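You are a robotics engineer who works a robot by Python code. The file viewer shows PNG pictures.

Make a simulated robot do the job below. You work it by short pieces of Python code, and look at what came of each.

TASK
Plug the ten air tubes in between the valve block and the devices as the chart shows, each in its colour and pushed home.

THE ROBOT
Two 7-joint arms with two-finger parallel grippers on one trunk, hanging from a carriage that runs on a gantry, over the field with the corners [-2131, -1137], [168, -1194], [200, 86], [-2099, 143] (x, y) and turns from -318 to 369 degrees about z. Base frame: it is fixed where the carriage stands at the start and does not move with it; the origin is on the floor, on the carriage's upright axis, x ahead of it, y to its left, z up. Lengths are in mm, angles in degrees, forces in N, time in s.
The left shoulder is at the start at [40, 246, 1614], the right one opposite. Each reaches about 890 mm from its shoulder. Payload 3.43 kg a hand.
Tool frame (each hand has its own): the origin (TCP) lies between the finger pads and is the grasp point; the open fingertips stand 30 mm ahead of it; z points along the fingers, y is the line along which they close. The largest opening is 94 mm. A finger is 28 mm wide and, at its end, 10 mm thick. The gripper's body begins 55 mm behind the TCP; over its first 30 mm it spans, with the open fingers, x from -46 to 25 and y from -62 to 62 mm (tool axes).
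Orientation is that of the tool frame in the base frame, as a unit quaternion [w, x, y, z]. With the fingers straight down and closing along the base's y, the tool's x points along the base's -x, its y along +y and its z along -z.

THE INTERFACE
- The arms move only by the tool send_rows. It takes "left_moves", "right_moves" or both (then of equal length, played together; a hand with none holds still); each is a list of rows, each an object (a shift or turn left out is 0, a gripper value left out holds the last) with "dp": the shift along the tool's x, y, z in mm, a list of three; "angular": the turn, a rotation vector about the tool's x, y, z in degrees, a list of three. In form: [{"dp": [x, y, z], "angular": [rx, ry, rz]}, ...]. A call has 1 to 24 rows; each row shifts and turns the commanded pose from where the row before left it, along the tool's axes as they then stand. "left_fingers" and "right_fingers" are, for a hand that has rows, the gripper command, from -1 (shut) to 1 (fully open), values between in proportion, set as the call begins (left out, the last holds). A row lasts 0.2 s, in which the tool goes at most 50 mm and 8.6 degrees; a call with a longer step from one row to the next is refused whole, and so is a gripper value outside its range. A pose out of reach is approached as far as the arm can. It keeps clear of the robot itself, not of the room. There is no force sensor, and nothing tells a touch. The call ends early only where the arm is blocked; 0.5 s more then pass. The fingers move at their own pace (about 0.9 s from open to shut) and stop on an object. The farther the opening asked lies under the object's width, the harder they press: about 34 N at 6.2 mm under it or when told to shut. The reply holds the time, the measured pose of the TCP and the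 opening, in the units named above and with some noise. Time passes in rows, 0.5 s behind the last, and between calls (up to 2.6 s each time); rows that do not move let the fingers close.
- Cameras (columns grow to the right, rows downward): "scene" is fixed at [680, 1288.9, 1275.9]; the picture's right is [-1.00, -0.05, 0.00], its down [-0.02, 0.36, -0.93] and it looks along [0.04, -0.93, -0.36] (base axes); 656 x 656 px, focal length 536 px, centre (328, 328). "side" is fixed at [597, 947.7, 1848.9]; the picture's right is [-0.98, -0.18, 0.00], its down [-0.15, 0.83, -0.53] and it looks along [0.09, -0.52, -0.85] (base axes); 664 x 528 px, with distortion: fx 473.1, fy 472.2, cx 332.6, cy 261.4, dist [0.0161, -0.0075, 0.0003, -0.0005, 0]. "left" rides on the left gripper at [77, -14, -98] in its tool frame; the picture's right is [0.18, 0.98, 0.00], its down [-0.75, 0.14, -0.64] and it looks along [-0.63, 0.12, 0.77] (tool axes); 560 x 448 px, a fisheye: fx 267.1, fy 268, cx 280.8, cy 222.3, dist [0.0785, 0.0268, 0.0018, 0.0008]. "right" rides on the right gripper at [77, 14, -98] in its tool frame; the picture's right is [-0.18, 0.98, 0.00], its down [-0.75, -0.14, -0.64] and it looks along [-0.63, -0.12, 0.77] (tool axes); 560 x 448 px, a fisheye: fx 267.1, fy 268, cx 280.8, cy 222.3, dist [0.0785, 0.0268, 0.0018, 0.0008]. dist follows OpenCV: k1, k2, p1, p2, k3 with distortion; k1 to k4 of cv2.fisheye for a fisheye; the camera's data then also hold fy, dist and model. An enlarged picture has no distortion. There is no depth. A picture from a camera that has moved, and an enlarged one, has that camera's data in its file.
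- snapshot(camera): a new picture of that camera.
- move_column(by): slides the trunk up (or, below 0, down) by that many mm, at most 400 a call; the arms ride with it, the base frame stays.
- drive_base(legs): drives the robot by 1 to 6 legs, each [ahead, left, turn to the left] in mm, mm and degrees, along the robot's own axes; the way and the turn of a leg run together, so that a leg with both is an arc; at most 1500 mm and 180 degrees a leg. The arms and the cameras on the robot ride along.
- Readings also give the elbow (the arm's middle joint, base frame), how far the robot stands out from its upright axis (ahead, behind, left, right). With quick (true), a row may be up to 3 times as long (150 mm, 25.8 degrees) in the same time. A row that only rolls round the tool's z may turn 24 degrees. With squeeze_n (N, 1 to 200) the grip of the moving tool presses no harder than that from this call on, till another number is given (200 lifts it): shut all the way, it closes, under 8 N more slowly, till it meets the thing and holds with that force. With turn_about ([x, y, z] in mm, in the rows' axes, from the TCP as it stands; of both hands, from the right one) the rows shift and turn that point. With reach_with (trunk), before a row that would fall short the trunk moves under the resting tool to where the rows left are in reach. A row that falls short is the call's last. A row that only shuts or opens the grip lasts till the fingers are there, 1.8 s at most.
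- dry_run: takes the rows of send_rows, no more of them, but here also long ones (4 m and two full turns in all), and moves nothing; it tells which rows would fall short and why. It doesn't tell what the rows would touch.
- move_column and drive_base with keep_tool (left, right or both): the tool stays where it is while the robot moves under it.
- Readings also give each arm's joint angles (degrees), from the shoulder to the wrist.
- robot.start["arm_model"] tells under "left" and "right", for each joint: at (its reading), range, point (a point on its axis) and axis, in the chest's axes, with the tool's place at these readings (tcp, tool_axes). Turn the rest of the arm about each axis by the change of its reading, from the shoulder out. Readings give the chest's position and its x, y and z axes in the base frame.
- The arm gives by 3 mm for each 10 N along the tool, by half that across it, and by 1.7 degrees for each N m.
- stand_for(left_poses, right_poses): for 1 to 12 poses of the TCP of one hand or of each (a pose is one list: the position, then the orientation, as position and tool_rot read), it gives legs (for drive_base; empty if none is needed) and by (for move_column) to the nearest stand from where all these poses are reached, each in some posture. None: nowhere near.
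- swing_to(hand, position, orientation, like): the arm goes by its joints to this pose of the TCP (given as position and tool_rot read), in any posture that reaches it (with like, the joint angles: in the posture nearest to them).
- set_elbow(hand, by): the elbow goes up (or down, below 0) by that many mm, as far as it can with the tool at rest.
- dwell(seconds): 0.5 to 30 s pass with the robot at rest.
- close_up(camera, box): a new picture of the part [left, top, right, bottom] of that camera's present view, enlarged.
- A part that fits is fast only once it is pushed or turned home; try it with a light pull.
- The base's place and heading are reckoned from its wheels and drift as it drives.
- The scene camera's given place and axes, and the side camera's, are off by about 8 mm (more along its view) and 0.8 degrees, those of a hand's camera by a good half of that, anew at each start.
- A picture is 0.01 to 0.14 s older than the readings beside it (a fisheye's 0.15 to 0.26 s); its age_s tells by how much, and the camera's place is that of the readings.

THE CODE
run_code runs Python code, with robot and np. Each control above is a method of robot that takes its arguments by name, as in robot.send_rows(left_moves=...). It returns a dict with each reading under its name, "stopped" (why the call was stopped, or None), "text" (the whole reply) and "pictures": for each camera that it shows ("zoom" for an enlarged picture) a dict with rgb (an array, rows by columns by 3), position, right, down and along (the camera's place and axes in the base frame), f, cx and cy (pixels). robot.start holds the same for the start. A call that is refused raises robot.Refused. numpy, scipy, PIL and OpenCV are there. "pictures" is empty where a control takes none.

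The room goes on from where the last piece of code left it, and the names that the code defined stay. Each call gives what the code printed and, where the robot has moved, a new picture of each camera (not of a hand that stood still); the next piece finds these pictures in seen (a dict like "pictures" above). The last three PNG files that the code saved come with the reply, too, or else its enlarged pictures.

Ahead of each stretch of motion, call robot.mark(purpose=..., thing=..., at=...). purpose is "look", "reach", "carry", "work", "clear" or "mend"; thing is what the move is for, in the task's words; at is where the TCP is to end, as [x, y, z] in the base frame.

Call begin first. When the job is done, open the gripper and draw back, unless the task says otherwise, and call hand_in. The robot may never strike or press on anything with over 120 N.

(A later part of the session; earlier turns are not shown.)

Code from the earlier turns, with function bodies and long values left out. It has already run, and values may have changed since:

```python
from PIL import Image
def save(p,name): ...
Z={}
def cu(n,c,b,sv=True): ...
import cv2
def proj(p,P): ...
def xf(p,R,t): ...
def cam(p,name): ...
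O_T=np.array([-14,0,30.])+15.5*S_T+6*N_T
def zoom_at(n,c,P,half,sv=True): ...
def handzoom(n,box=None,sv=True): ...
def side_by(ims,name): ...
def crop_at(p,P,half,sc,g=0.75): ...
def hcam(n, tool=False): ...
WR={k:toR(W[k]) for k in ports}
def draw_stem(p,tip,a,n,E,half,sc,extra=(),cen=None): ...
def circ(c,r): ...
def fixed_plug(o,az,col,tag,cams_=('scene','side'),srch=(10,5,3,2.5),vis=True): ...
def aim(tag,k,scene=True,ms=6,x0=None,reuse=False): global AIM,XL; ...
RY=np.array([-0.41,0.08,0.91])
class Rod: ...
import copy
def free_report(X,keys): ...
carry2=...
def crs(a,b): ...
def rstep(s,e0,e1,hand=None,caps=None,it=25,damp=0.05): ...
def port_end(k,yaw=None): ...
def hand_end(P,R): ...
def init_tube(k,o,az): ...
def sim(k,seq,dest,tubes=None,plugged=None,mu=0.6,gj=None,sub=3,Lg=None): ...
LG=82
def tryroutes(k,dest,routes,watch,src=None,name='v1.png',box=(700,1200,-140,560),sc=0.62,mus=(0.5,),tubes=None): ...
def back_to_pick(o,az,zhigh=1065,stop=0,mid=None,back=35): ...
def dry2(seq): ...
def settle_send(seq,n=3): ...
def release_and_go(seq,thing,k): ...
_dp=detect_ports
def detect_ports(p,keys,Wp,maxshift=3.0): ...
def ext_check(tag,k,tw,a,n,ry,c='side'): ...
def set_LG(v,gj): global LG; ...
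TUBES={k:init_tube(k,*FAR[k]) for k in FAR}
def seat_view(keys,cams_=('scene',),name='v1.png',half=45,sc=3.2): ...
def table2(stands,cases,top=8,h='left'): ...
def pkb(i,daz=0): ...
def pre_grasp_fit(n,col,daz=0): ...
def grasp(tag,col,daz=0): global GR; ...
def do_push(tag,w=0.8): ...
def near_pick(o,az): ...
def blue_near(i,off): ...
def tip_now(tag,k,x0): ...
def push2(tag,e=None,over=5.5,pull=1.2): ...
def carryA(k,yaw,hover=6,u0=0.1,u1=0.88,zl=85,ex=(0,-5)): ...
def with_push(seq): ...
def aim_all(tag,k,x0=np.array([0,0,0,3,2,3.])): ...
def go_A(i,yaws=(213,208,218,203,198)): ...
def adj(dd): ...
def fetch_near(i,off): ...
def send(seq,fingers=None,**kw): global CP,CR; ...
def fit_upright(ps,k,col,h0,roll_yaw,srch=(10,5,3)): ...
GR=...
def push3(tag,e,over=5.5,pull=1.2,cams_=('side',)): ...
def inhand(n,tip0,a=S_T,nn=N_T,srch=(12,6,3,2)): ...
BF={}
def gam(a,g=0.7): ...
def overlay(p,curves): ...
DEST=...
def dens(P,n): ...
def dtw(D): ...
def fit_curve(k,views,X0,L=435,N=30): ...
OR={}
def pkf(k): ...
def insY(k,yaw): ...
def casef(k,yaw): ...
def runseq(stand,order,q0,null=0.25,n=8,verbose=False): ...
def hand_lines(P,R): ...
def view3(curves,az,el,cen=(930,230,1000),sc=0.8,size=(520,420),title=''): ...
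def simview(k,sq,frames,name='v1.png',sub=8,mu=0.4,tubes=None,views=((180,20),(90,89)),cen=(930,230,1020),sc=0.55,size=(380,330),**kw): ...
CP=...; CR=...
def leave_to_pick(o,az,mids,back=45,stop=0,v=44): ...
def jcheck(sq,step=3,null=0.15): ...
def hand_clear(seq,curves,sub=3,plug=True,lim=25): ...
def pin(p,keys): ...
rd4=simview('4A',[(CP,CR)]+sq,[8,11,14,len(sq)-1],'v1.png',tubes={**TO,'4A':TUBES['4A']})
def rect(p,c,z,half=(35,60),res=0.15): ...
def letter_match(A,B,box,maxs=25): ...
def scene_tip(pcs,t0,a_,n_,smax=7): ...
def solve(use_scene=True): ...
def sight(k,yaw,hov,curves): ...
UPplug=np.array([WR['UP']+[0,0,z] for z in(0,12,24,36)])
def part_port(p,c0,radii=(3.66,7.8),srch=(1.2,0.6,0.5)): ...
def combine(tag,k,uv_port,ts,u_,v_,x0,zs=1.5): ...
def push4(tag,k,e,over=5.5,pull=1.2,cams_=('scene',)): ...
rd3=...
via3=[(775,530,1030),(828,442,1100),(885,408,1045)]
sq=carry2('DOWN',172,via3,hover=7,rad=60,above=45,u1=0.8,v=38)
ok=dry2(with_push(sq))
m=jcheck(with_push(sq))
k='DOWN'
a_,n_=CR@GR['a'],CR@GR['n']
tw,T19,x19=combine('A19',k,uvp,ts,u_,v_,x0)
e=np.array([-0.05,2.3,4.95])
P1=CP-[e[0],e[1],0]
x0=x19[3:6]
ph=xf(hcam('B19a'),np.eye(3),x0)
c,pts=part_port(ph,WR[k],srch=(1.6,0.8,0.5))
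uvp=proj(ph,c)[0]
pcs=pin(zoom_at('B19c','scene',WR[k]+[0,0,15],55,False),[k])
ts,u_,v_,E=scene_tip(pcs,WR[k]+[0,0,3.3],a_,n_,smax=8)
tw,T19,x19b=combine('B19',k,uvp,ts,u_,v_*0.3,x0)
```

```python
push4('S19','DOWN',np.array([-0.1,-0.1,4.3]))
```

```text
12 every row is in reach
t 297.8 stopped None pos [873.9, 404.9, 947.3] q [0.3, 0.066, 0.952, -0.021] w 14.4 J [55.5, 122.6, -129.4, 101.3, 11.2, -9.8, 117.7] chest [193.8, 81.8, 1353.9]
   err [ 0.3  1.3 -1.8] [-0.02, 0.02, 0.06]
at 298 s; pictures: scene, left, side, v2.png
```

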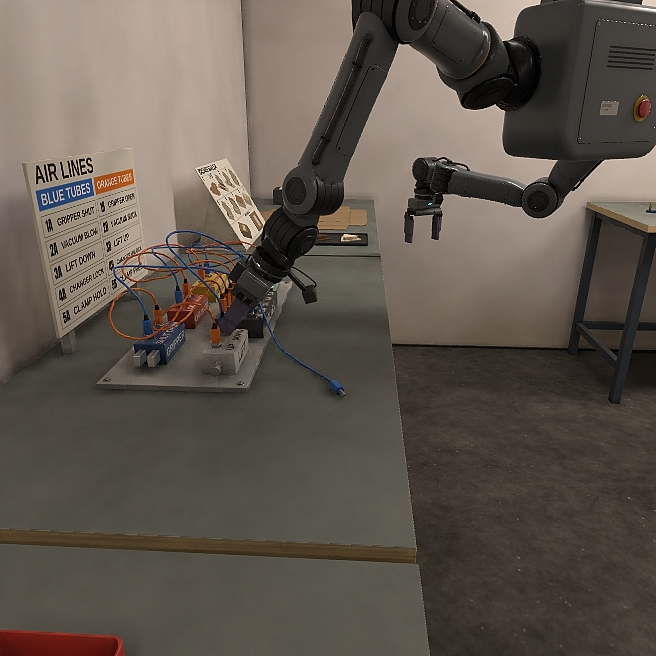

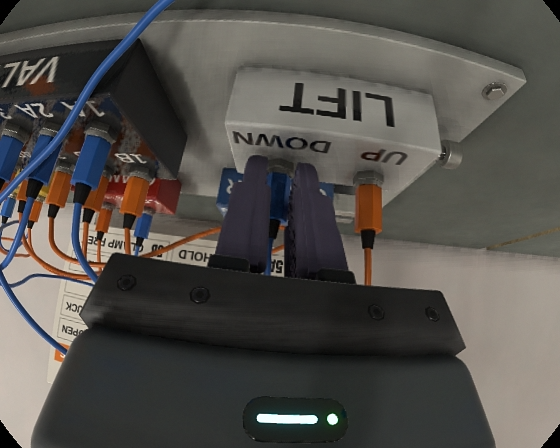

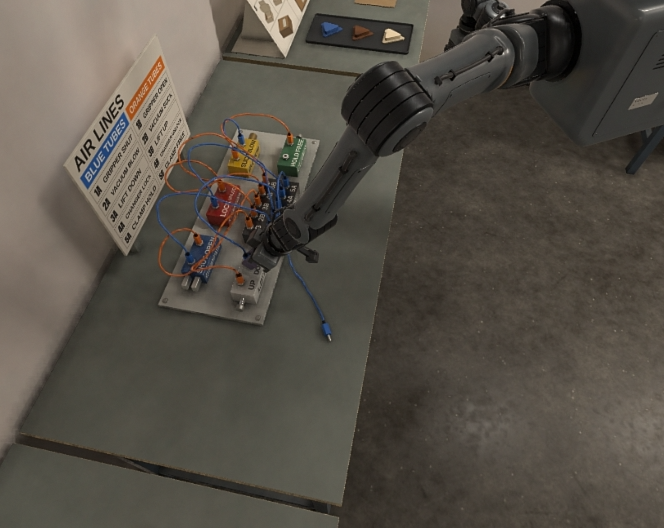

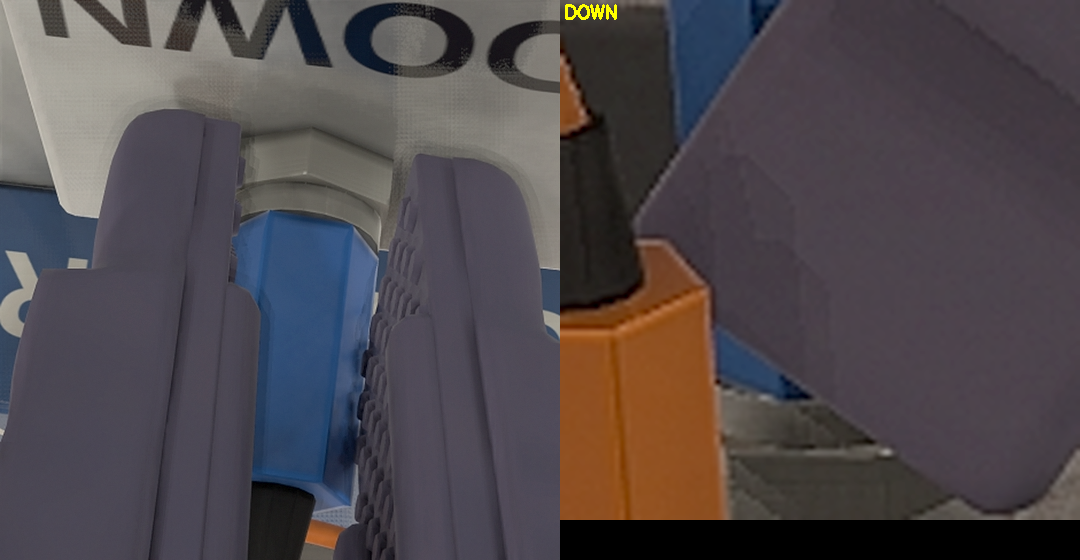

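```python
o0=BF['5A'][0];o,az,ims=fixed_plug(*BF['5A'],'b','F5');BF['5A']=(o,az);print(o-o0)
OFFP=np.array([-4.8,-1.6,-0.9])
sq=leave_to_pick(o+OFFP,az,[(830,415,1000)],back=45);ok=dry2(sq);m=jcheck(sq)
print(hand_clear(sq[2:],{**OR,'UP':UPplug,'3A':rd3.X},plug=False));print([np.round(P+R@O_T).astype(int).tolist() for P,R in sq])
if ok and m>4 and np.linalg.norm(o-o0)<6:
    r=release_and_go(sq,'free plug of the blue tube from 5A','DOWN')
    handzoom('P20a',sv=False);ot=pre_grasp_fit('P20a','b');save(Z['P20a'],'v1.png')
    cu('c1','side',[140,80,330,330],False);cu('c2','scene',[100,190,300,390],False);side_by([gam(Z['c1']['rgb']),gam(Z['c2']['rgb'])],'v3.png')
```

```text
plug [686.43, 531.6, 867.19, 117.83] 0.18 [50, 45]
[ 0.  0. -0.]
19 every row is in reach
[([29, 118, -120, 105, 26, -13, 128], 27), ([-5, 123, -111, 112, 42, -4, 132], 24), ([-3, 125, -106, 106, 23, 17, 123], 22), ([-1, 123, -97, 103, -6, 25, 107], 24), ([-4, 115, -85, 100, -35, 19, 93], 32), ([-14, 100, -68, 95, -60, 5, 88], 24), ([-5, 89, -73, 84, -67, 0, 85], 17), ([-5, 89, -73, 84, -67, 0, 85], 17)] min 17
{}
[[884, 402, 934], [859, 407, 967], [837, 415, 987], [823, 423, 989], [810, 432, 988], [797, 441, 985], [785, 450, 981], [773, 459, 976], [761, 468, 970], [749, 478, 965], [737, 487, 960], [725, 496, 955], [713, 505, 949], [702, 514, 941], [692, 522, 932], [685, 527, 919], [682, 530, 887], [682, 530, 871], [682, 530, 866]]
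t 298.8 stopped None pos [873.9, 404.5, 947.9] q [0.3, 0.066, 0.952, -0.021] w 24.7 J [55.4, 122.7, -129.2, 101.5, 11.1, -9.8, 117.7] chest [193.9, 81.6, 1354.0]
   err [ 0.3  0.9 -1.2] [-0.02, 0.02, 0.06]
t 303.1 stopped None pos [696.3, 501.2, 889.1] q [-0.395, 0.458, 0.76, 0.238] w 24.7 J [-6.3, 88.7, -71.7, 84.1, -66.9, -0.1, 84.5] chest [193.9, 81.7, 1354.0]
   err [-0.3 -0.5  0.1] [-0.07, -0.03, 0.02]
before grip: s,n,y [-0.6, 1.17, -0.49] yaw 0.2 e 0.24 121
at 303 s; pictures: scene, left, side, v1.png, v3.png
```

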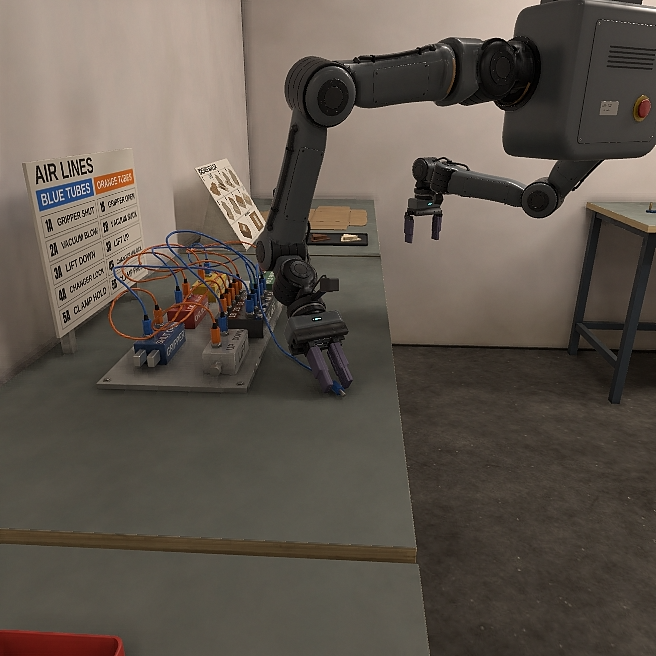

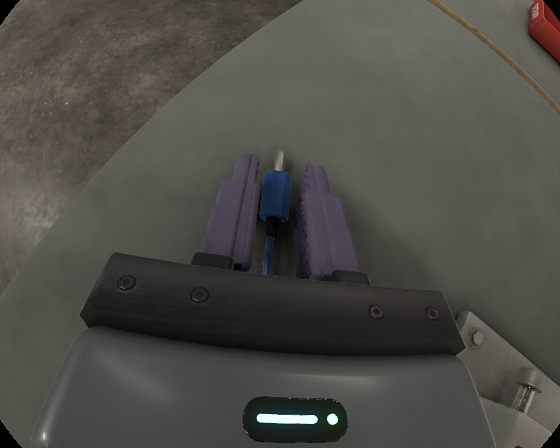

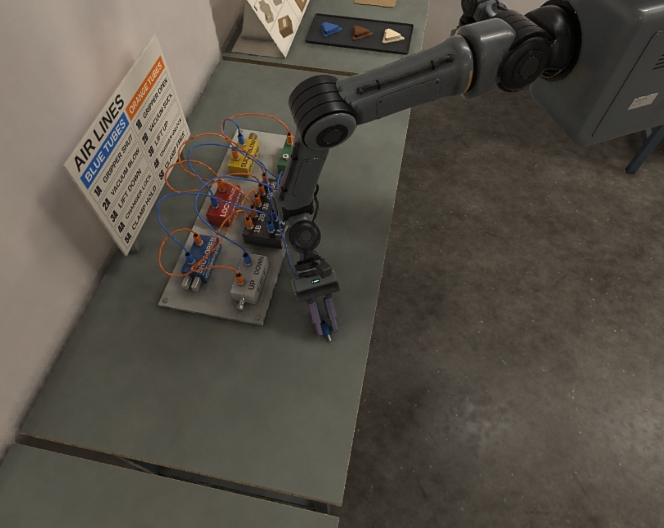

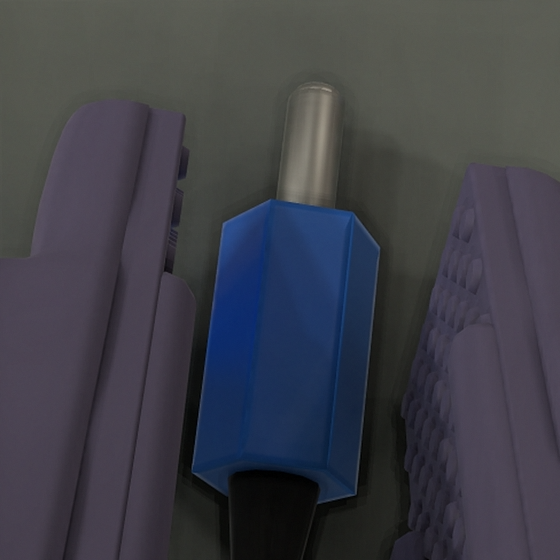

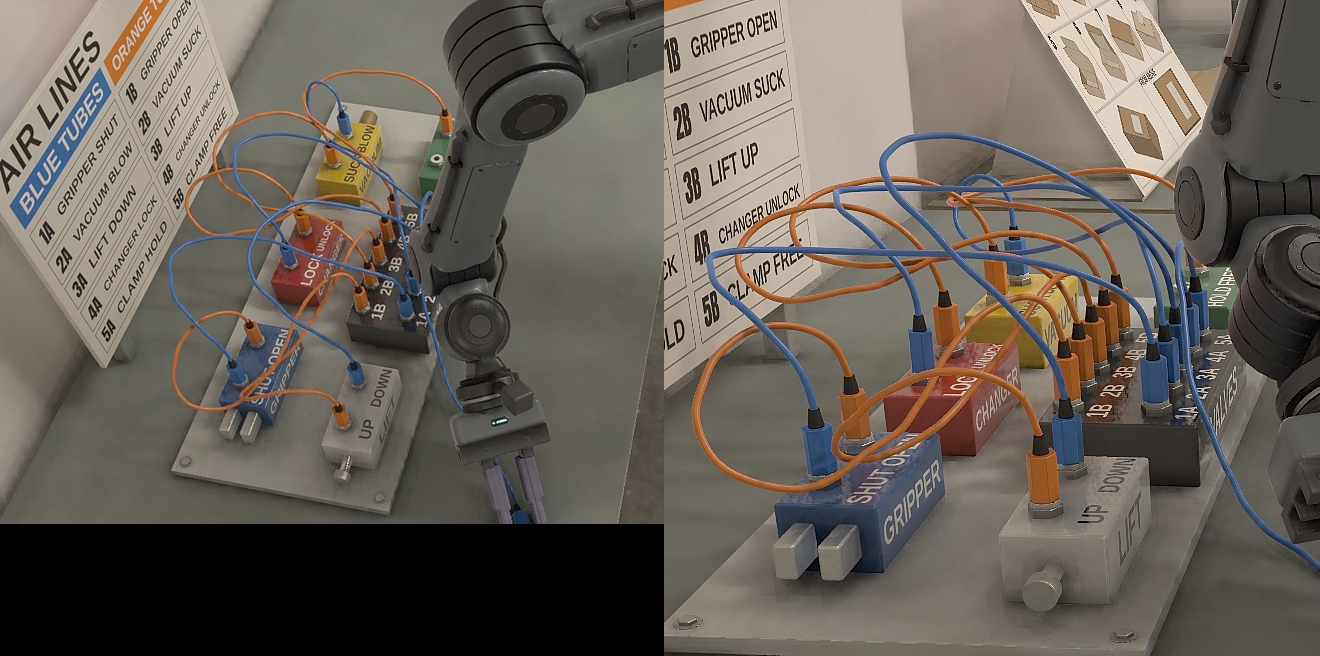

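```python
im=grasp('P20','b');print(GR);Image.fromarray(im).save('v0.png')
TUBES['3A']=rd3;TUBES['5A']=init_tube('5A',*BF['5A']);SH=np.array([3.0,0.8,1.7])
RT={'v1.png':([(720,400,1040),(790,220,1130),(865,80,1060)],170),'v2.png':([(690,380,980),(730,170,1020),(840,70,1000)],170),'v3.png':([(705,390,1020),(760,190,1090),(850,70,1030)],170)}
for nm,(via5,yaw) in RT.items():
    sq=carry2('HOLD',yaw,via5,hover=7,rad=90,above=40,u1=0.8,v=40);ok=dry2(with_push(sq));m=jcheck(with_push(sq))
    print(hand_clear(sq,{**OR,'3A':rd3.X,'4A':rd4.X}),[round(np.linalg.norm(hand_end(P,R)[0]-port_end('5A')[0])) for P,R in sq])
    rd5=simview('5A',[(CP,CR)]+sq,[8,11,14,len(sq)-1],nm,cen=(880,170,1020));print(free_report(rd5.X,['HOLD']))
```

```text
before grip: s,n,y [-0.6, 1.17, -0.49] yaw 0.2 e 0.24 121
t 303.9 stopped None pos [696.3, 501.2, 889.1] q [-0.395, 0.458, 0.76, 0.238] w 14.6 J [-6.3, 88.7, -71.7, 84.1, -66.9, -0.1, 84.5] chest [193.9, 81.6, 1354.0]
   err [-0.3 -0.5  0.1] [-0.07, -0.03, 0.02]
stem in hand [8.63, -0.58, 50.63] moved [-0.8, -0.13] 0.43 40 score 22
{'tip': array([ 8.6, -0.6, 50.6]), 'a': array([ 0.6, -0. ,  0.8]), 'n': array([ 0.8, -0. , -0.6]), 'col': 'b', 'w': 14.6}
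23 every row is in reach
[([-8, 92, -70, 88, -67, 1, 86], 17), ([-3, 119, -77, 109, -46, 16, 94], 28), ([26, 135, -80, 119, -52, 22, 101], 12), ([51, 140, -72, 128, -62, 15, 119], 7), ([58, 128, -69, 136, -59, -10, 146], 8), ([55, 106, -75, 129, -58, -38, 159], 13), ([45, 96, -80, 118, -41, -44, 151], 21), ([36, 94, -75, 115, -35, -44, 149], 23), ([33, 93, -73, 114, -33, -45, 148], 24)] min 7
{} [380, 365, 342, 318, 294, 272, 253, 237, 225, 218, 208, 196, 181, 167, 155, 142, 125, 112, 107, 107]
T 495 tw 15 21 [[863, 159, 955], [870, 140, 978], [880, 109, 978], [890, 83, 962], [898, 59, 941], [905, 34, 921], [912, 4, 911], [918, -26, 917], [920, -46, 942], [916, -45, 973], [909, -23, 996], [900, 7, 1003], [893, 36, 991], [889, 55, 965]]
{'HOLD': (0, 36)}
22 every row is in reach
[([-8, 92, -70, 88, -67, 1, 86], 17), ([-2, 117, -78, 111, -44, 13, 98], 30), ([24, 129, -85, 125, -42, 11, 110], 18), ([47, 133, -86, 138, -45, -5, 129], 6), ([52, 119, -84, 142, -46, -34, 152], 2), ([55, 101, -82, 126, -52, -43, 158], 14), ([43, 96, -79, 118, -40, -44, 151], 21), ([33, 93, -73, 114, -33, -45, 148], 24), ([33, 93, -73, 114, -33, -45, 148], 24)] min 1
{} [380, 364, 336, 307, 278, 250, 224, 201, 181, 165, 151, 139, 128, 119, 116, 118, 112, 107, 107]
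T 457 tw 24 20 [[863, 159, 955], [870, 171, 984], [881, 197, 999], [893, 227, 995], [898, 250, 974], [893, 257, 943], [879, 242, 918], [863, 215, 912], [852, 187, 922], [849, 161, 941], [853, 138, 963], [863, 112, 981], [876, 83, 984], [887, 60, 965]]
{'HOLD': (0, 36)}
23 every row is in reach
[([-8, 92, -70, 88, -67, 1, 86], 17), ([-3, 118, -78, 110, -46, 15, 95], 29), ([25, 134, -82, 122, -49, 17, 104], 13), ([52, 139, -78, 134, -58, 9, 123], 8), ([57, 128, -74, 141, -56, -16, 148], 3), ([55, 105, -77, 131, -58, -41, 162], 10), ([45, 96, -80, 118, -41, -44, 151], 21), ([36, 94, -75, 115, -35, -44, 149], 23), ([33, 93, -73, 114, -33, -45, 148], 24)] min 3
{} [380, 366, 342, 316, 290, 266, 244, 225, 209, 197, 187, 176, 164, 151, 140, 134, 124, 112, 107, 107]
T 276 tw 15 21 [[863, 159, 955], [860, 172, 984], [854, 198, 1001], [846, 230, 1001], [838, 255, 984], [833, 265, 954], [833, 252, 925], [837, 223, 912], [844, 192, 917], [851, 165, 935], [859, 141, 956], [868, 116, 974], [879, 86, 981], [887, 61, 965]]
{'HOLD': (0, 36)}
at 304 s; pictures: scene, left, side, v1.png, v2.png, v3.png
```

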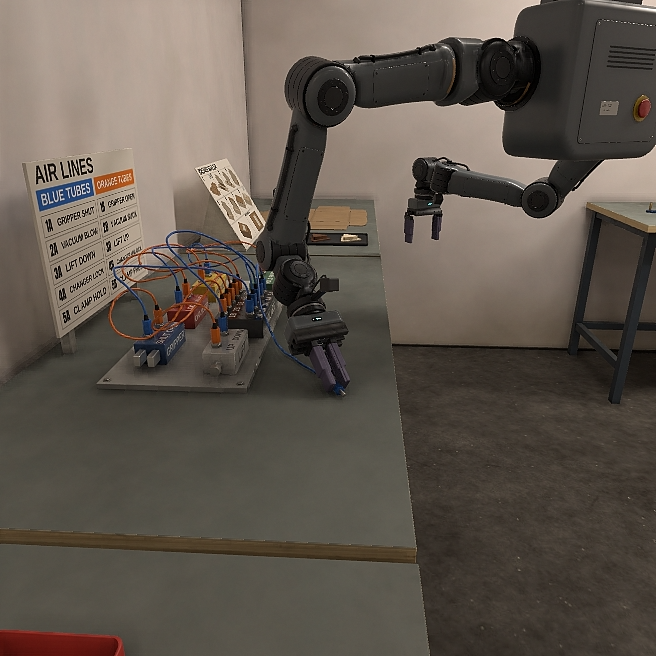

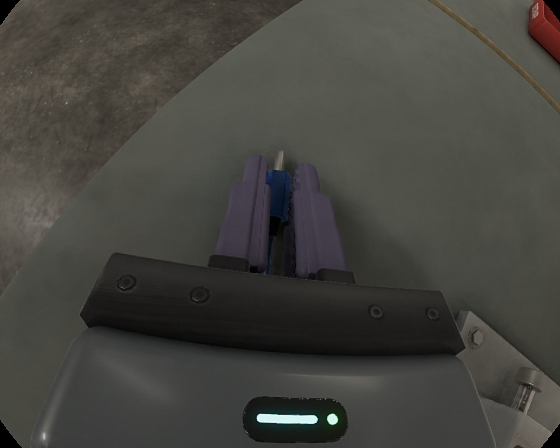

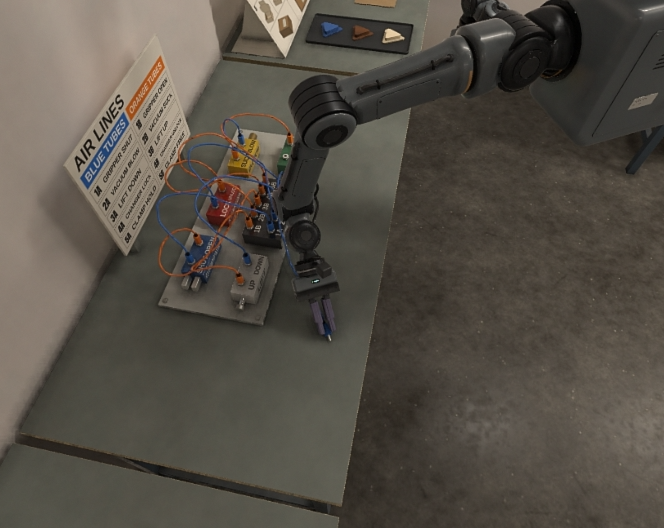

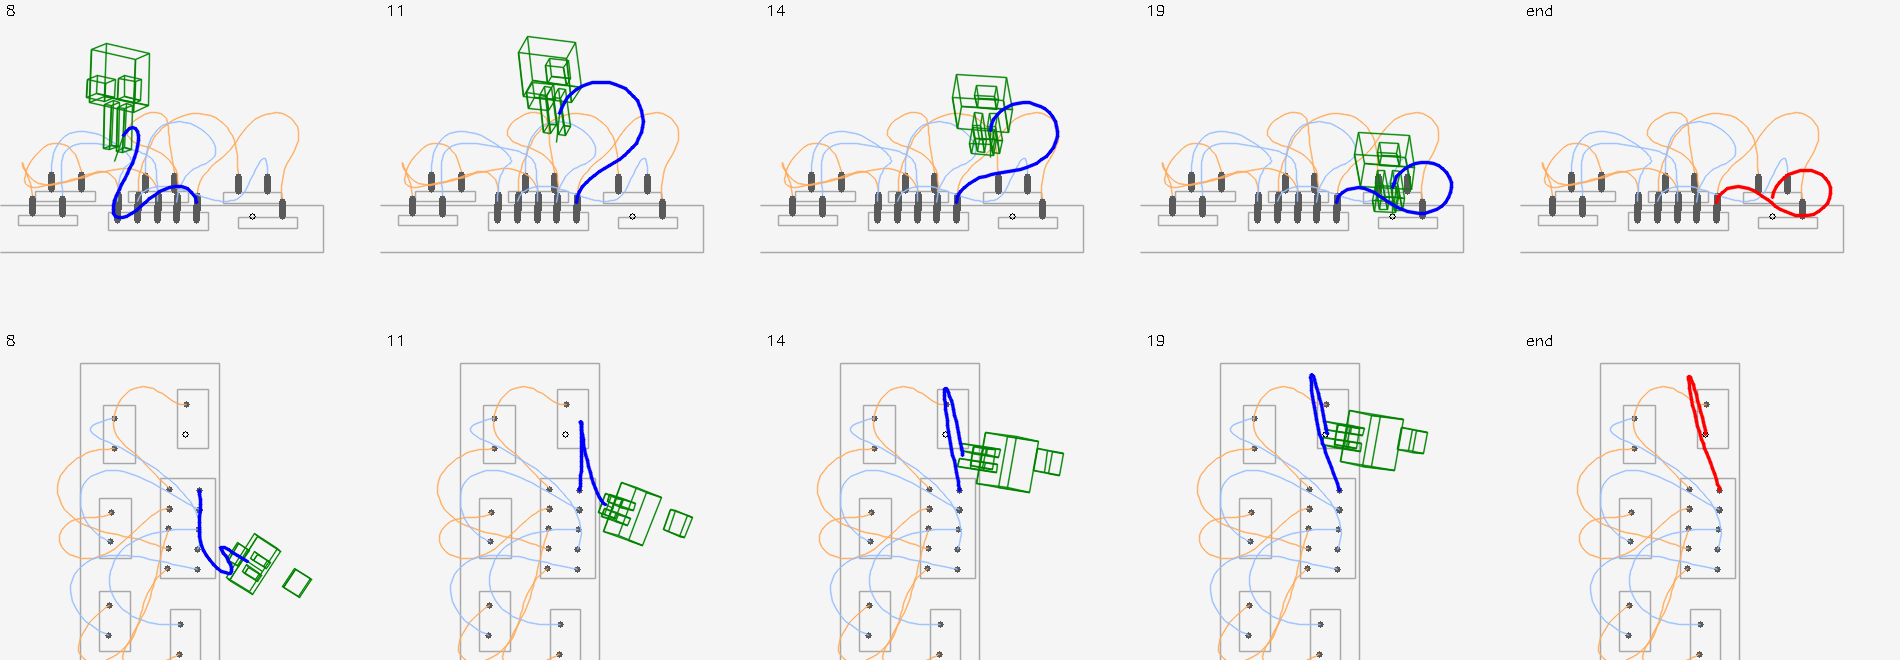

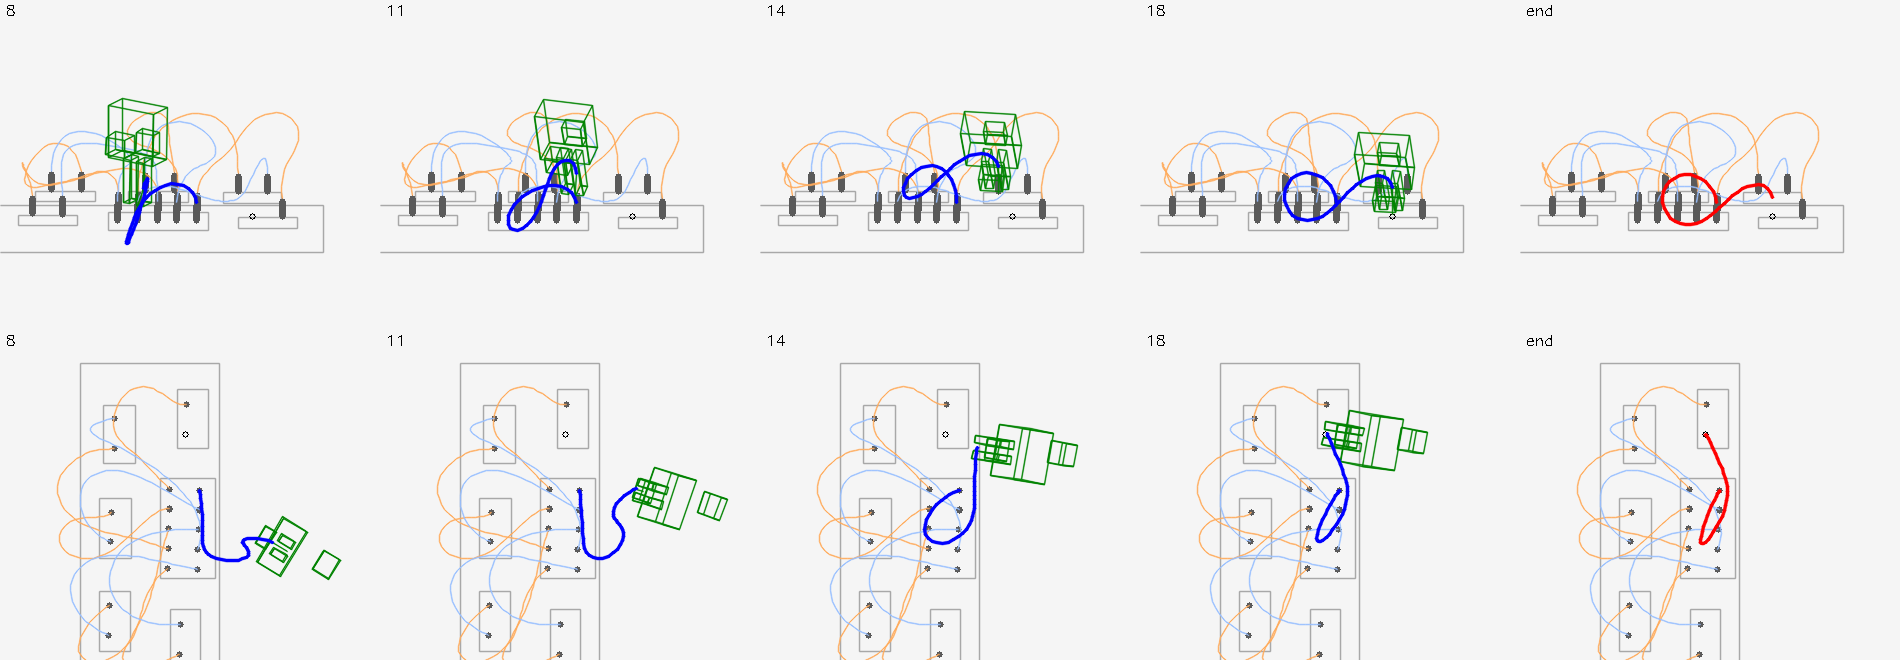

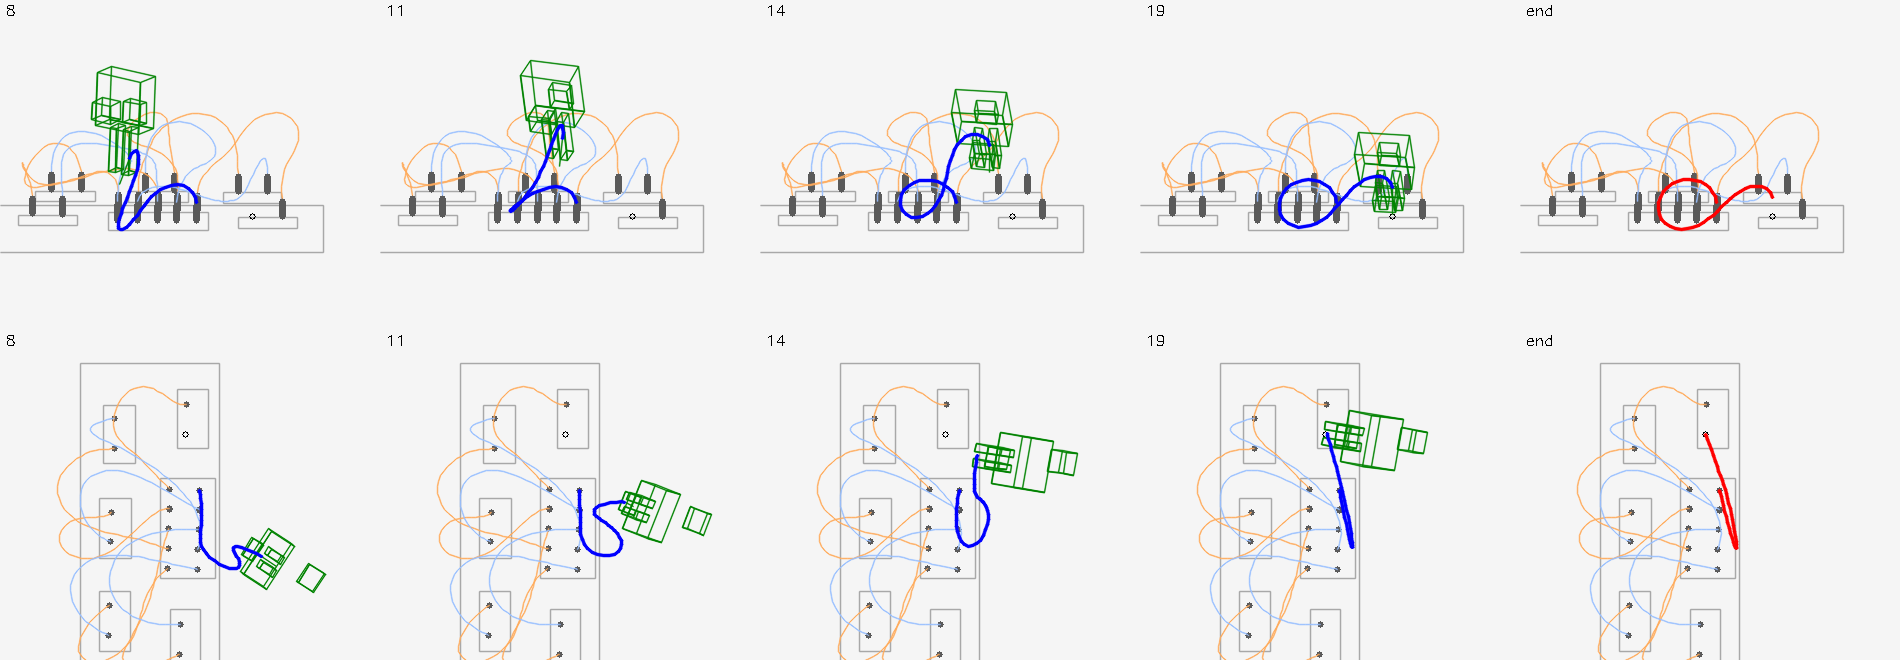

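```python
def sim_lg(k,sq,Lg,mu,sub=6):
    global LG
    old=LG;tb=dict(TUBES);rd=copy.deepcopy(TUBES[k]);rd.B=rd.B*(Lg/old)**3;rd.gj=rd.gj*(Lg/old)**3;tb[k]=rd
    return sim(k,[(CP,CR)]+sq,DEST[k],tubes=tb,mu=mu,sub=sub)
cand=[([(730,390,990),(780,190,1010),(850,75,990)],160,0.04,0.85),([(720,390,970),(770,180,985),(845,70,975)],160,0.04,0.9),([(735,390,1010),(790,190,1040),(855,75,1005)],160,0.04,0.85),([(720,390,970),(760,150,975),(840,60,965)],155,0.04,0.95)]
rows=[]
for via5,yaw,u0,u1 in cand:
    sq=carry2('HOLD',yaw,via5,hover=7,rad=90,above=30,u0=u0,u1=u1,v=40);ok=dry2(with_push(sq));m=jcheck(with_push(sq),step=30);ims=[]
    print(hand_clear(sq,{**OR,'3A':rd3.X,'4A':rd4.X,**{j:np.array([WR[j]+[0,0,z] for z in(0,12,24,36)]) for j in['1A','2A','3A','4A','5A','FREE']}},lim=35))
    for Lg,mu in[(98,0.3),(98,0.8),(135,0.3),(135,0.8)]:
        rd,held,hist,tm=sim_lg('5A',sq,Lg,mu);print('   ',Lg,mu,round(tm),free_report(held[:-6],['HOLD']))
        ims.append(view3([(t.X,(255,190,140),1) for j,t in TUBES.items() if j!='5A']+[(L,(0,130,0),1) for L in hand_lines(*sq[-1])]+[(held,(0,0,255),2)],150,45,cen=(880,130,970),sc=0.7,size=(380,260),title=f'{Lg} {mu}'))
    rows.append(np.hstack(ims))
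Image.fromarray(np.vstack(rows)).save('v1.png')
```

```text
21 every row is in reach
[([-8, 92, -70, 88, -67, 1, 86], 17), ([30, 97, -76, 115, -20, -39, 133], 29)] min 10
{'5B': (30, 16, 'f-', [887, 3, 955]), 'FREE': (30, 16, 'f-', [887, 3, 954])}
    98 0.3 333 {'HOLD': (52, 76)}
    98 0.8 241 {'HOLD': (52, 76)}
    135 0.3 302 {'HOLD': (4, 63)}
    135 0.8 292 {'HOLD': (4, 65)}
20 every row is in reach
[([-8, 92, -70, 88, -67, 1, 86], 17), ([30, 97, -76, 115, -20, -39, 133], 29)] min 13
{'5B': (30, 15, 'f-', [887, 3, 955]), 'FREE': (30, 15, 'f-', [887, 3, 954])}
    98 0.3 230 {'HOLD': (52, 76)}
    98 0.8 219 {'HOLD': (52, 76)}
    135 0.3 302 {'HOLD': (4, 63)}
    135 0.8 292 {'HOLD': (4, 64)}
21 every row is in reach
[([-8, 92, -70, 88, -67, 1, 86], 17), ([30, 97, -76, 115, -20, -39, 133], 29)] min 10
{'5B': (30, 16, 'f-', [887, 3, 955]), 'FREE': (30, 16, 'f-', [887, 3, 954])}
    98 0.3 264 {'HOLD': (52, 76)}
    98 0.8 262 {'HOLD': (52, 76)}
    135 0.3 302 {'HOLD': (4, 63)}
    135 0.8 292 {'HOLD': (4, 65)}
20 every row is in reach
[([-8, 92, -70, 88, -67, 1, 86], 17), ([27, 98, -75, 115, -15, -35, 127], 29)] min 13
{'5B': (30, 14, 'f-', [889, 4, 965]), 'FREE': (30, 14, 'f-', [887, 3, 955])}
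    98 0.3 377 {'HOLD': (52, 76)}
    98 0.8 191 {'HOLD': (52, 76)}
    135 0.3 293 {'HOLD': (6, 67)}
    135 0.8 298 {'HOLD': (6, 67)}
at 304 s; pictures: scene, side, v1.png
```

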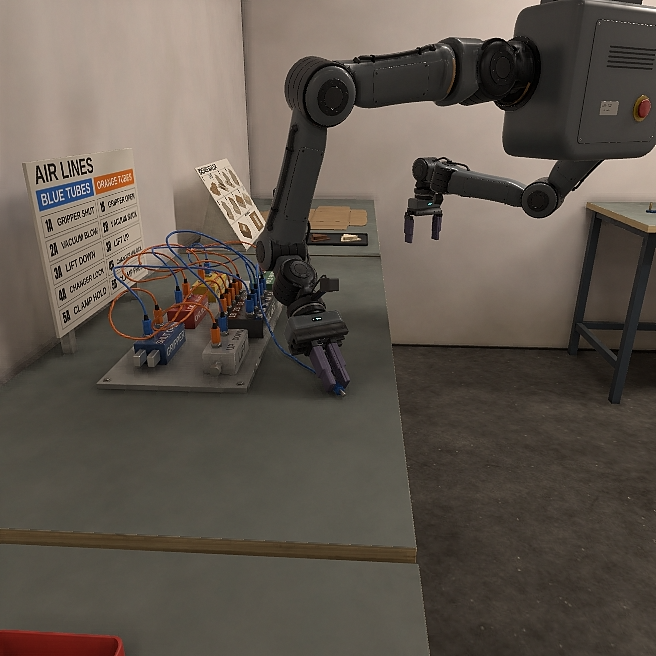

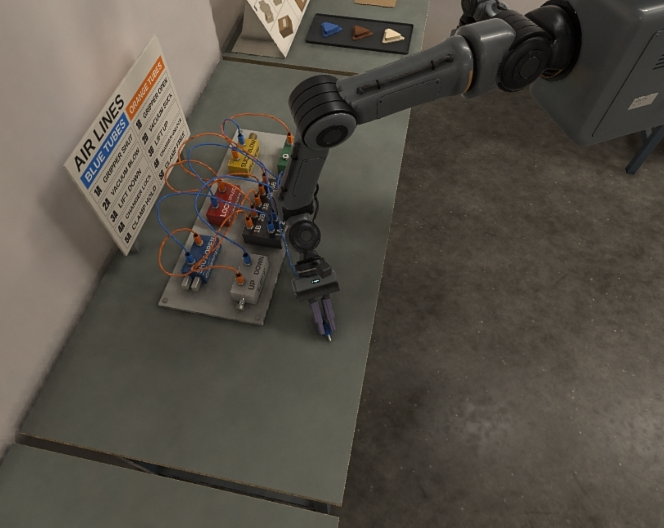

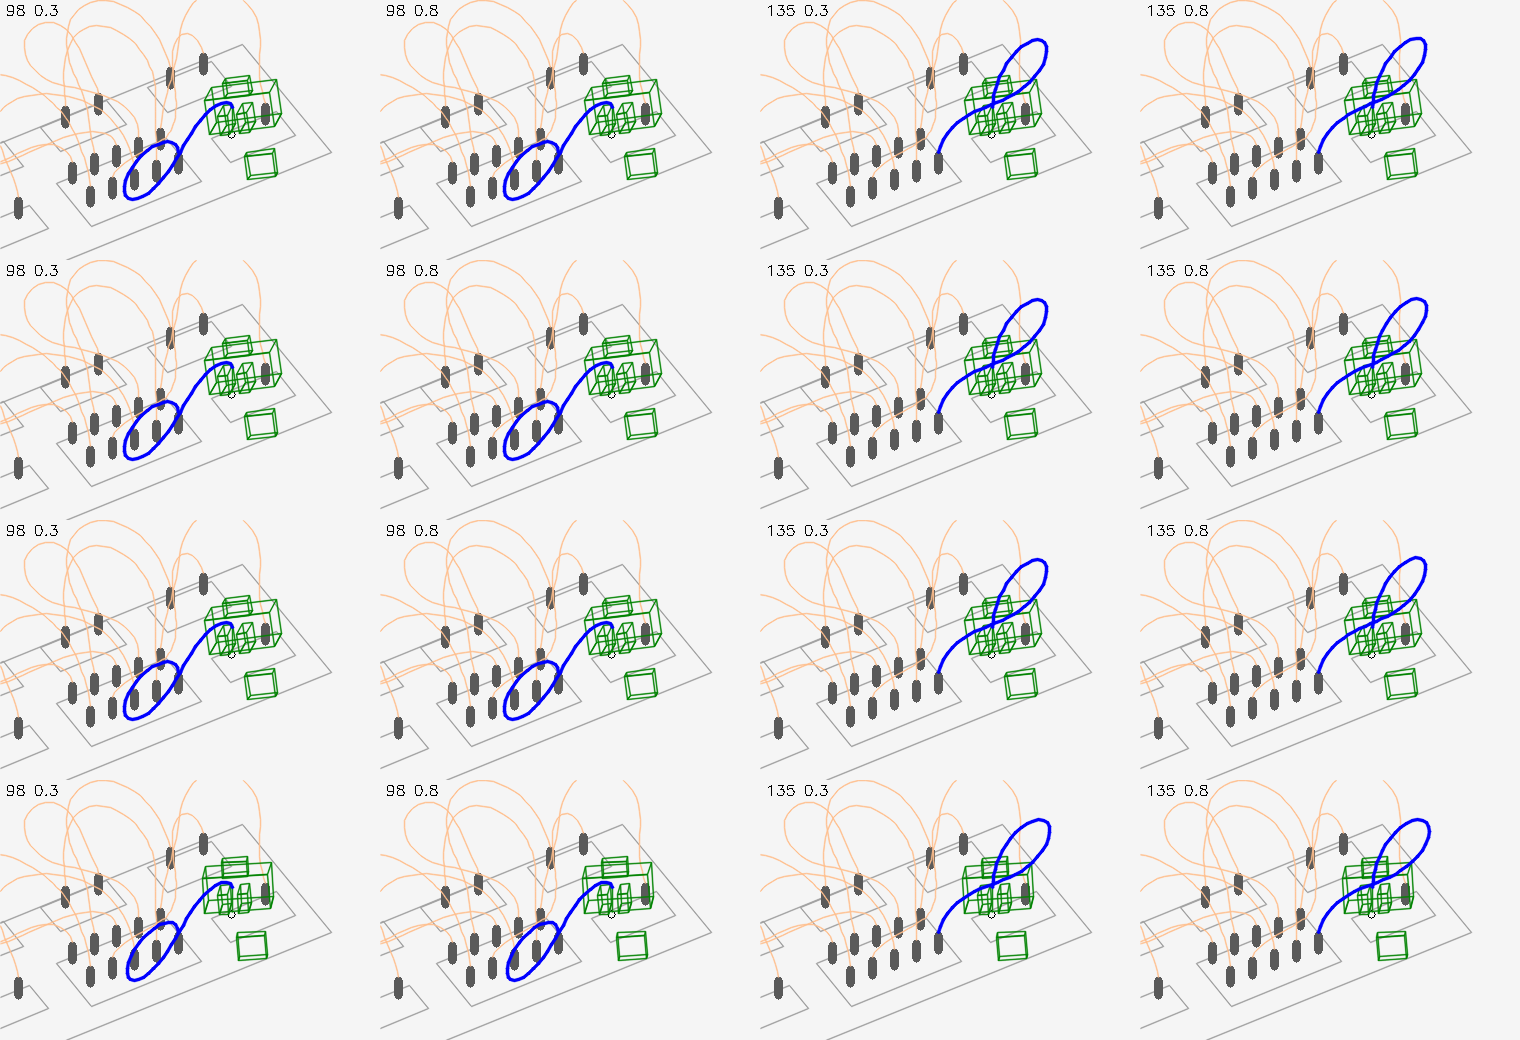

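```python
via5,yaw,u0,u1=cand[1]
sq=carry2('HOLD',yaw,via5,hover=7,rad=90,above=26,u0=u0,u1=u1,v=38);ok=dry2(with_push(sq));m=jcheck(with_push(sq))
print([np.round(P+R@O_T).astype(int).tolist() for P,R in sq])
if ok and m>4:
    robot.mark(purpose='carry',thing='blue plug from 5A to CLAMP HOLD',at=sq[-1][0].tolist())
    r=settle_send(sq,3)
    cu('c3','side',[210,90,370,250],False);cu('c4','scene',[180,200,330,350],False);side_by([gam(Z['c3']['rgb']),gam(Z['c4']['rgb'])],'v2.png')
    aim_all('A20','HOLD',x0=np.array([0,0,0,3.0,0.8,1.7]))
```

```text
21 every row is in reach
[([-8, 92, -70, 88, -67, 1, 86], 17), ([-5, 115, -74, 107, -47, 13, 95], 32), ([18, 124, -80, 118, -43, 13, 105], 23), ([40, 125, -84, 128, -42, -1, 120], 16), ([49, 116, -86, 132, -37, -25, 133], 12), ([45, 102, -82, 120, -30, -38, 136], 24), ([36, 99, -78, 117, -24, -38, 135], 27), ([30, 97, -76, 115, -20, -39, 133], 29)] min 12
[[682, 527, 884], [685, 518, 916], [692, 492, 939], [702, 458, 952], [711, 421, 960], [721, 384, 966], [731, 345, 971], [740, 307, 975], [749, 269, 977], [760, 231, 980], [772, 194, 981], [788, 159, 981], [808, 126, 979], [831, 95, 976], [857, 68, 971], [886, 57, 956], [886, 57, 942], [886, 57, 938]]
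t 308.2 stopped None pos [866.0, 65.7, 969.1] q [0.297, 0.164, 0.939, -0.053] w 14.6 J [25.4, 100.5, -68.3, 118.0, -23.7, -37.5, 136.6] chest [193.9, 81.6, 1354.0]
   err [ 0.9  1.2 -1.3] [-0.16, -0.08, 0.15]
stem in hand [8.41, -0.45, 50.32] moved [-0.38, 0.14] 0.31 39 score 13
locate [['HOLD'], ['HOLD'], [], []] [0.02, -0.02, 0.04, 1.06, 2.37, 0.8] rms px 0.08
TCP shift [1.1 2.5 0.8] axis [0.001, -0.001, -1.0]
port local [0.01, 0.0, 0.0]
tip - port (hand) [-1.83, 1.78, 6.53]
scene: depth -1.65 res 0.6 27 tip - port (both) [-3.22, 2.15, 7.35]
no ports for pin
at 308 s; pictures: scene, left, side, v2.png, v1.png
```

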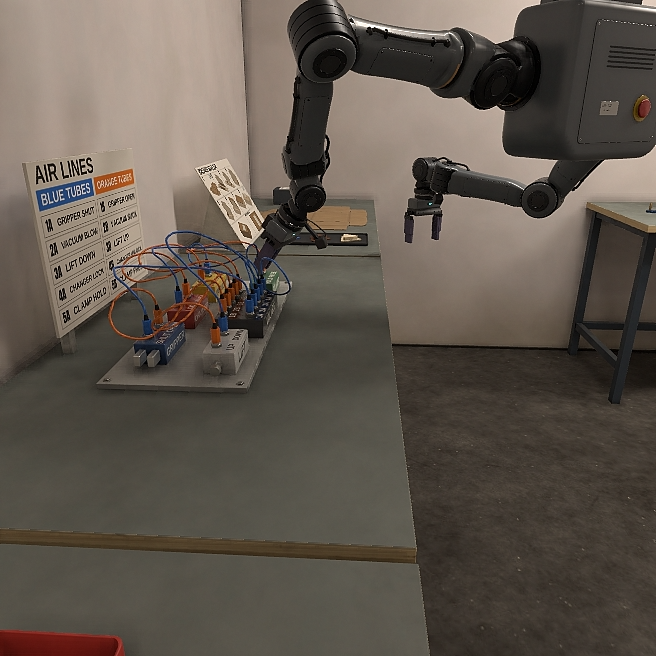

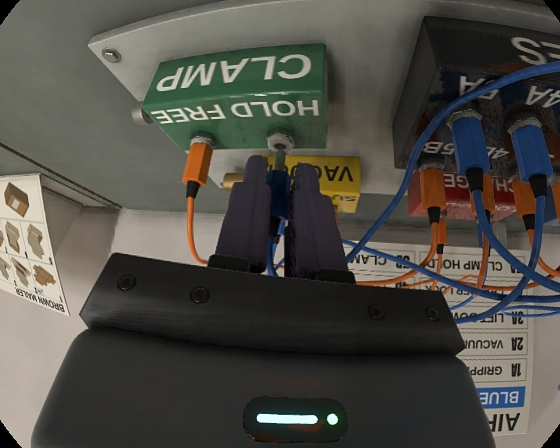

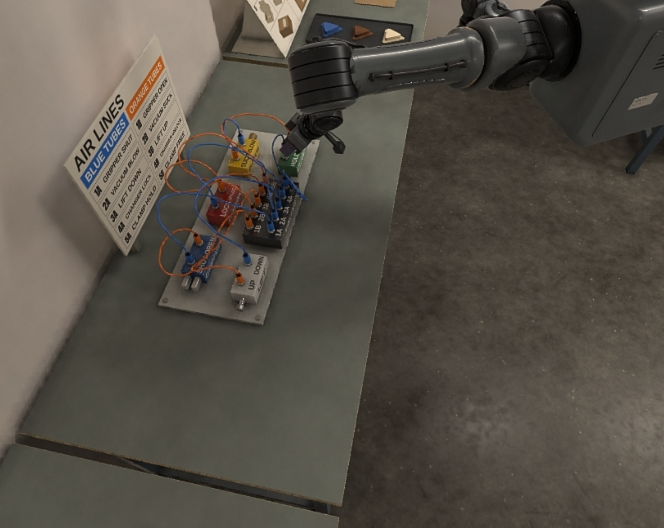

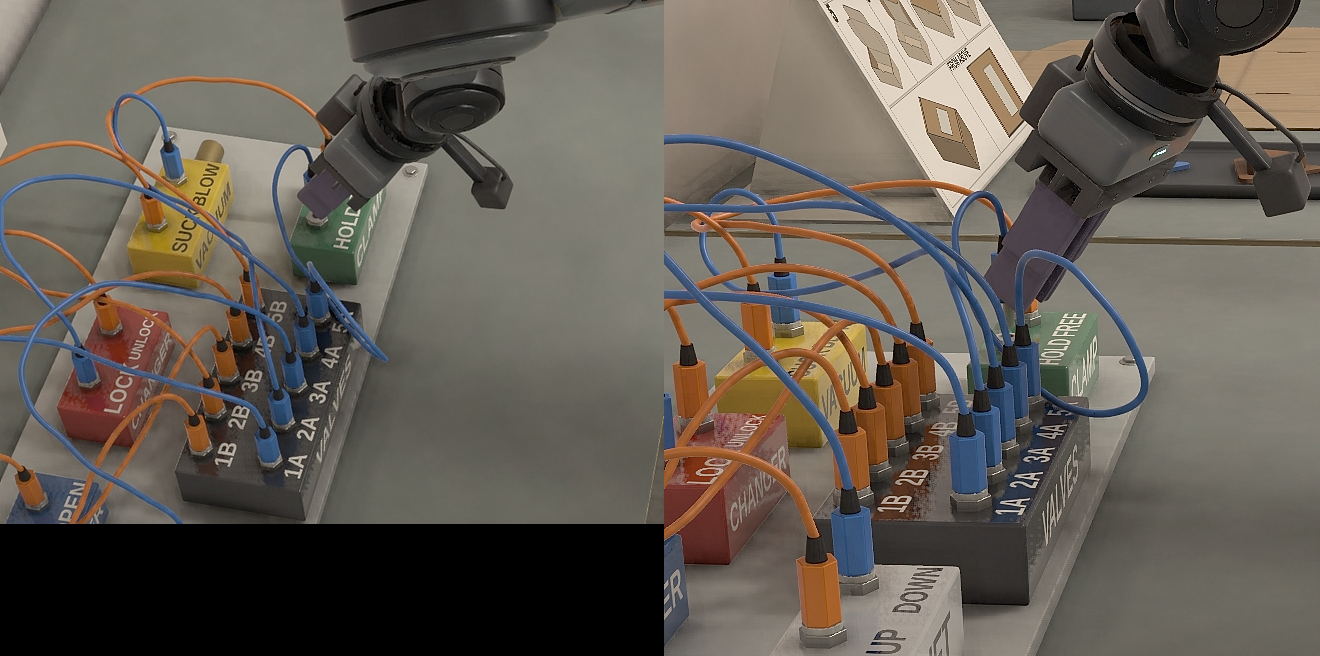

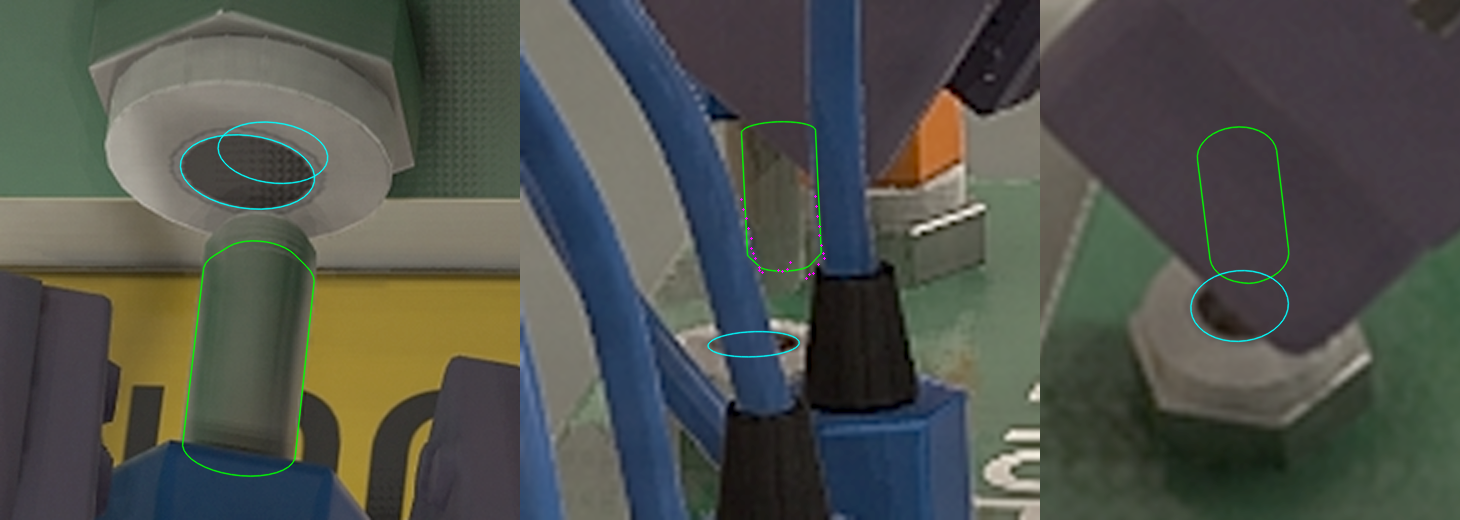

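```python
tip,a,nn,im2=inhand('A20a',GR['tip']+1.5*GR['a'],GR['a'],GR['n'],srch=(4,3,2));GR['tip']=tip
k='HOLD';x0=np.array([2.5,2.0,0.3]);ph=xf(hcam('A20a'),np.eye(3),x0);uvp=_dp(ph,[k],WR,4)[k]
pcs=pin(cam(Z['A20c'],'scene'),[k]);a_,n_=CR@GR['a'],CR@GR['n']
ts,u_,v_,E=scene_tip(pcs,WR[k]+[-1.7,1.8,5.0],a_,n_,smax=8);print('scene tip',ts-WR[k])
tw,T20,x20=combine('A20',k,uvp,ts,u_,v_*0.5,x0)
side_by([draw_stem(xf(hcam('A20a'),*T20),tw,a_,n_,[],130,2,[circ(WR[k],3.66),circ(tw*[1,1,0]+[0,0,918.7],2.95)]),draw_stem(pcs,tw,a_,n_,E,35,7.5,[circ(WR[k],3.66)]),cv2.resize(crop_at(pcs,tw,35,7.5,g=0.9),(525,525))],'v1.png')
```

```text
stem in hand [9.41, -0.48, 51.74] moved [0.24, -0.03] 0.46 41 score 46
scene stem res 0.63 35
scene tip [-3.   1.4  5.8]
[0.0, 0.01, 0.0, 2.24, 2.16, 0.18, 0.0] res [0.0, -0.0, -0.1, 0.0] tip [-0.73, 1.45, 4.1]
[-0.01, -0.04, 0.0, -0.05, 2.79, 1.44, -0.25] res [0.0, -0.1, 0.0, 0.8] tip [-3.14, 2.11, 5.62]
at 308 s; pictures: v1.png
```

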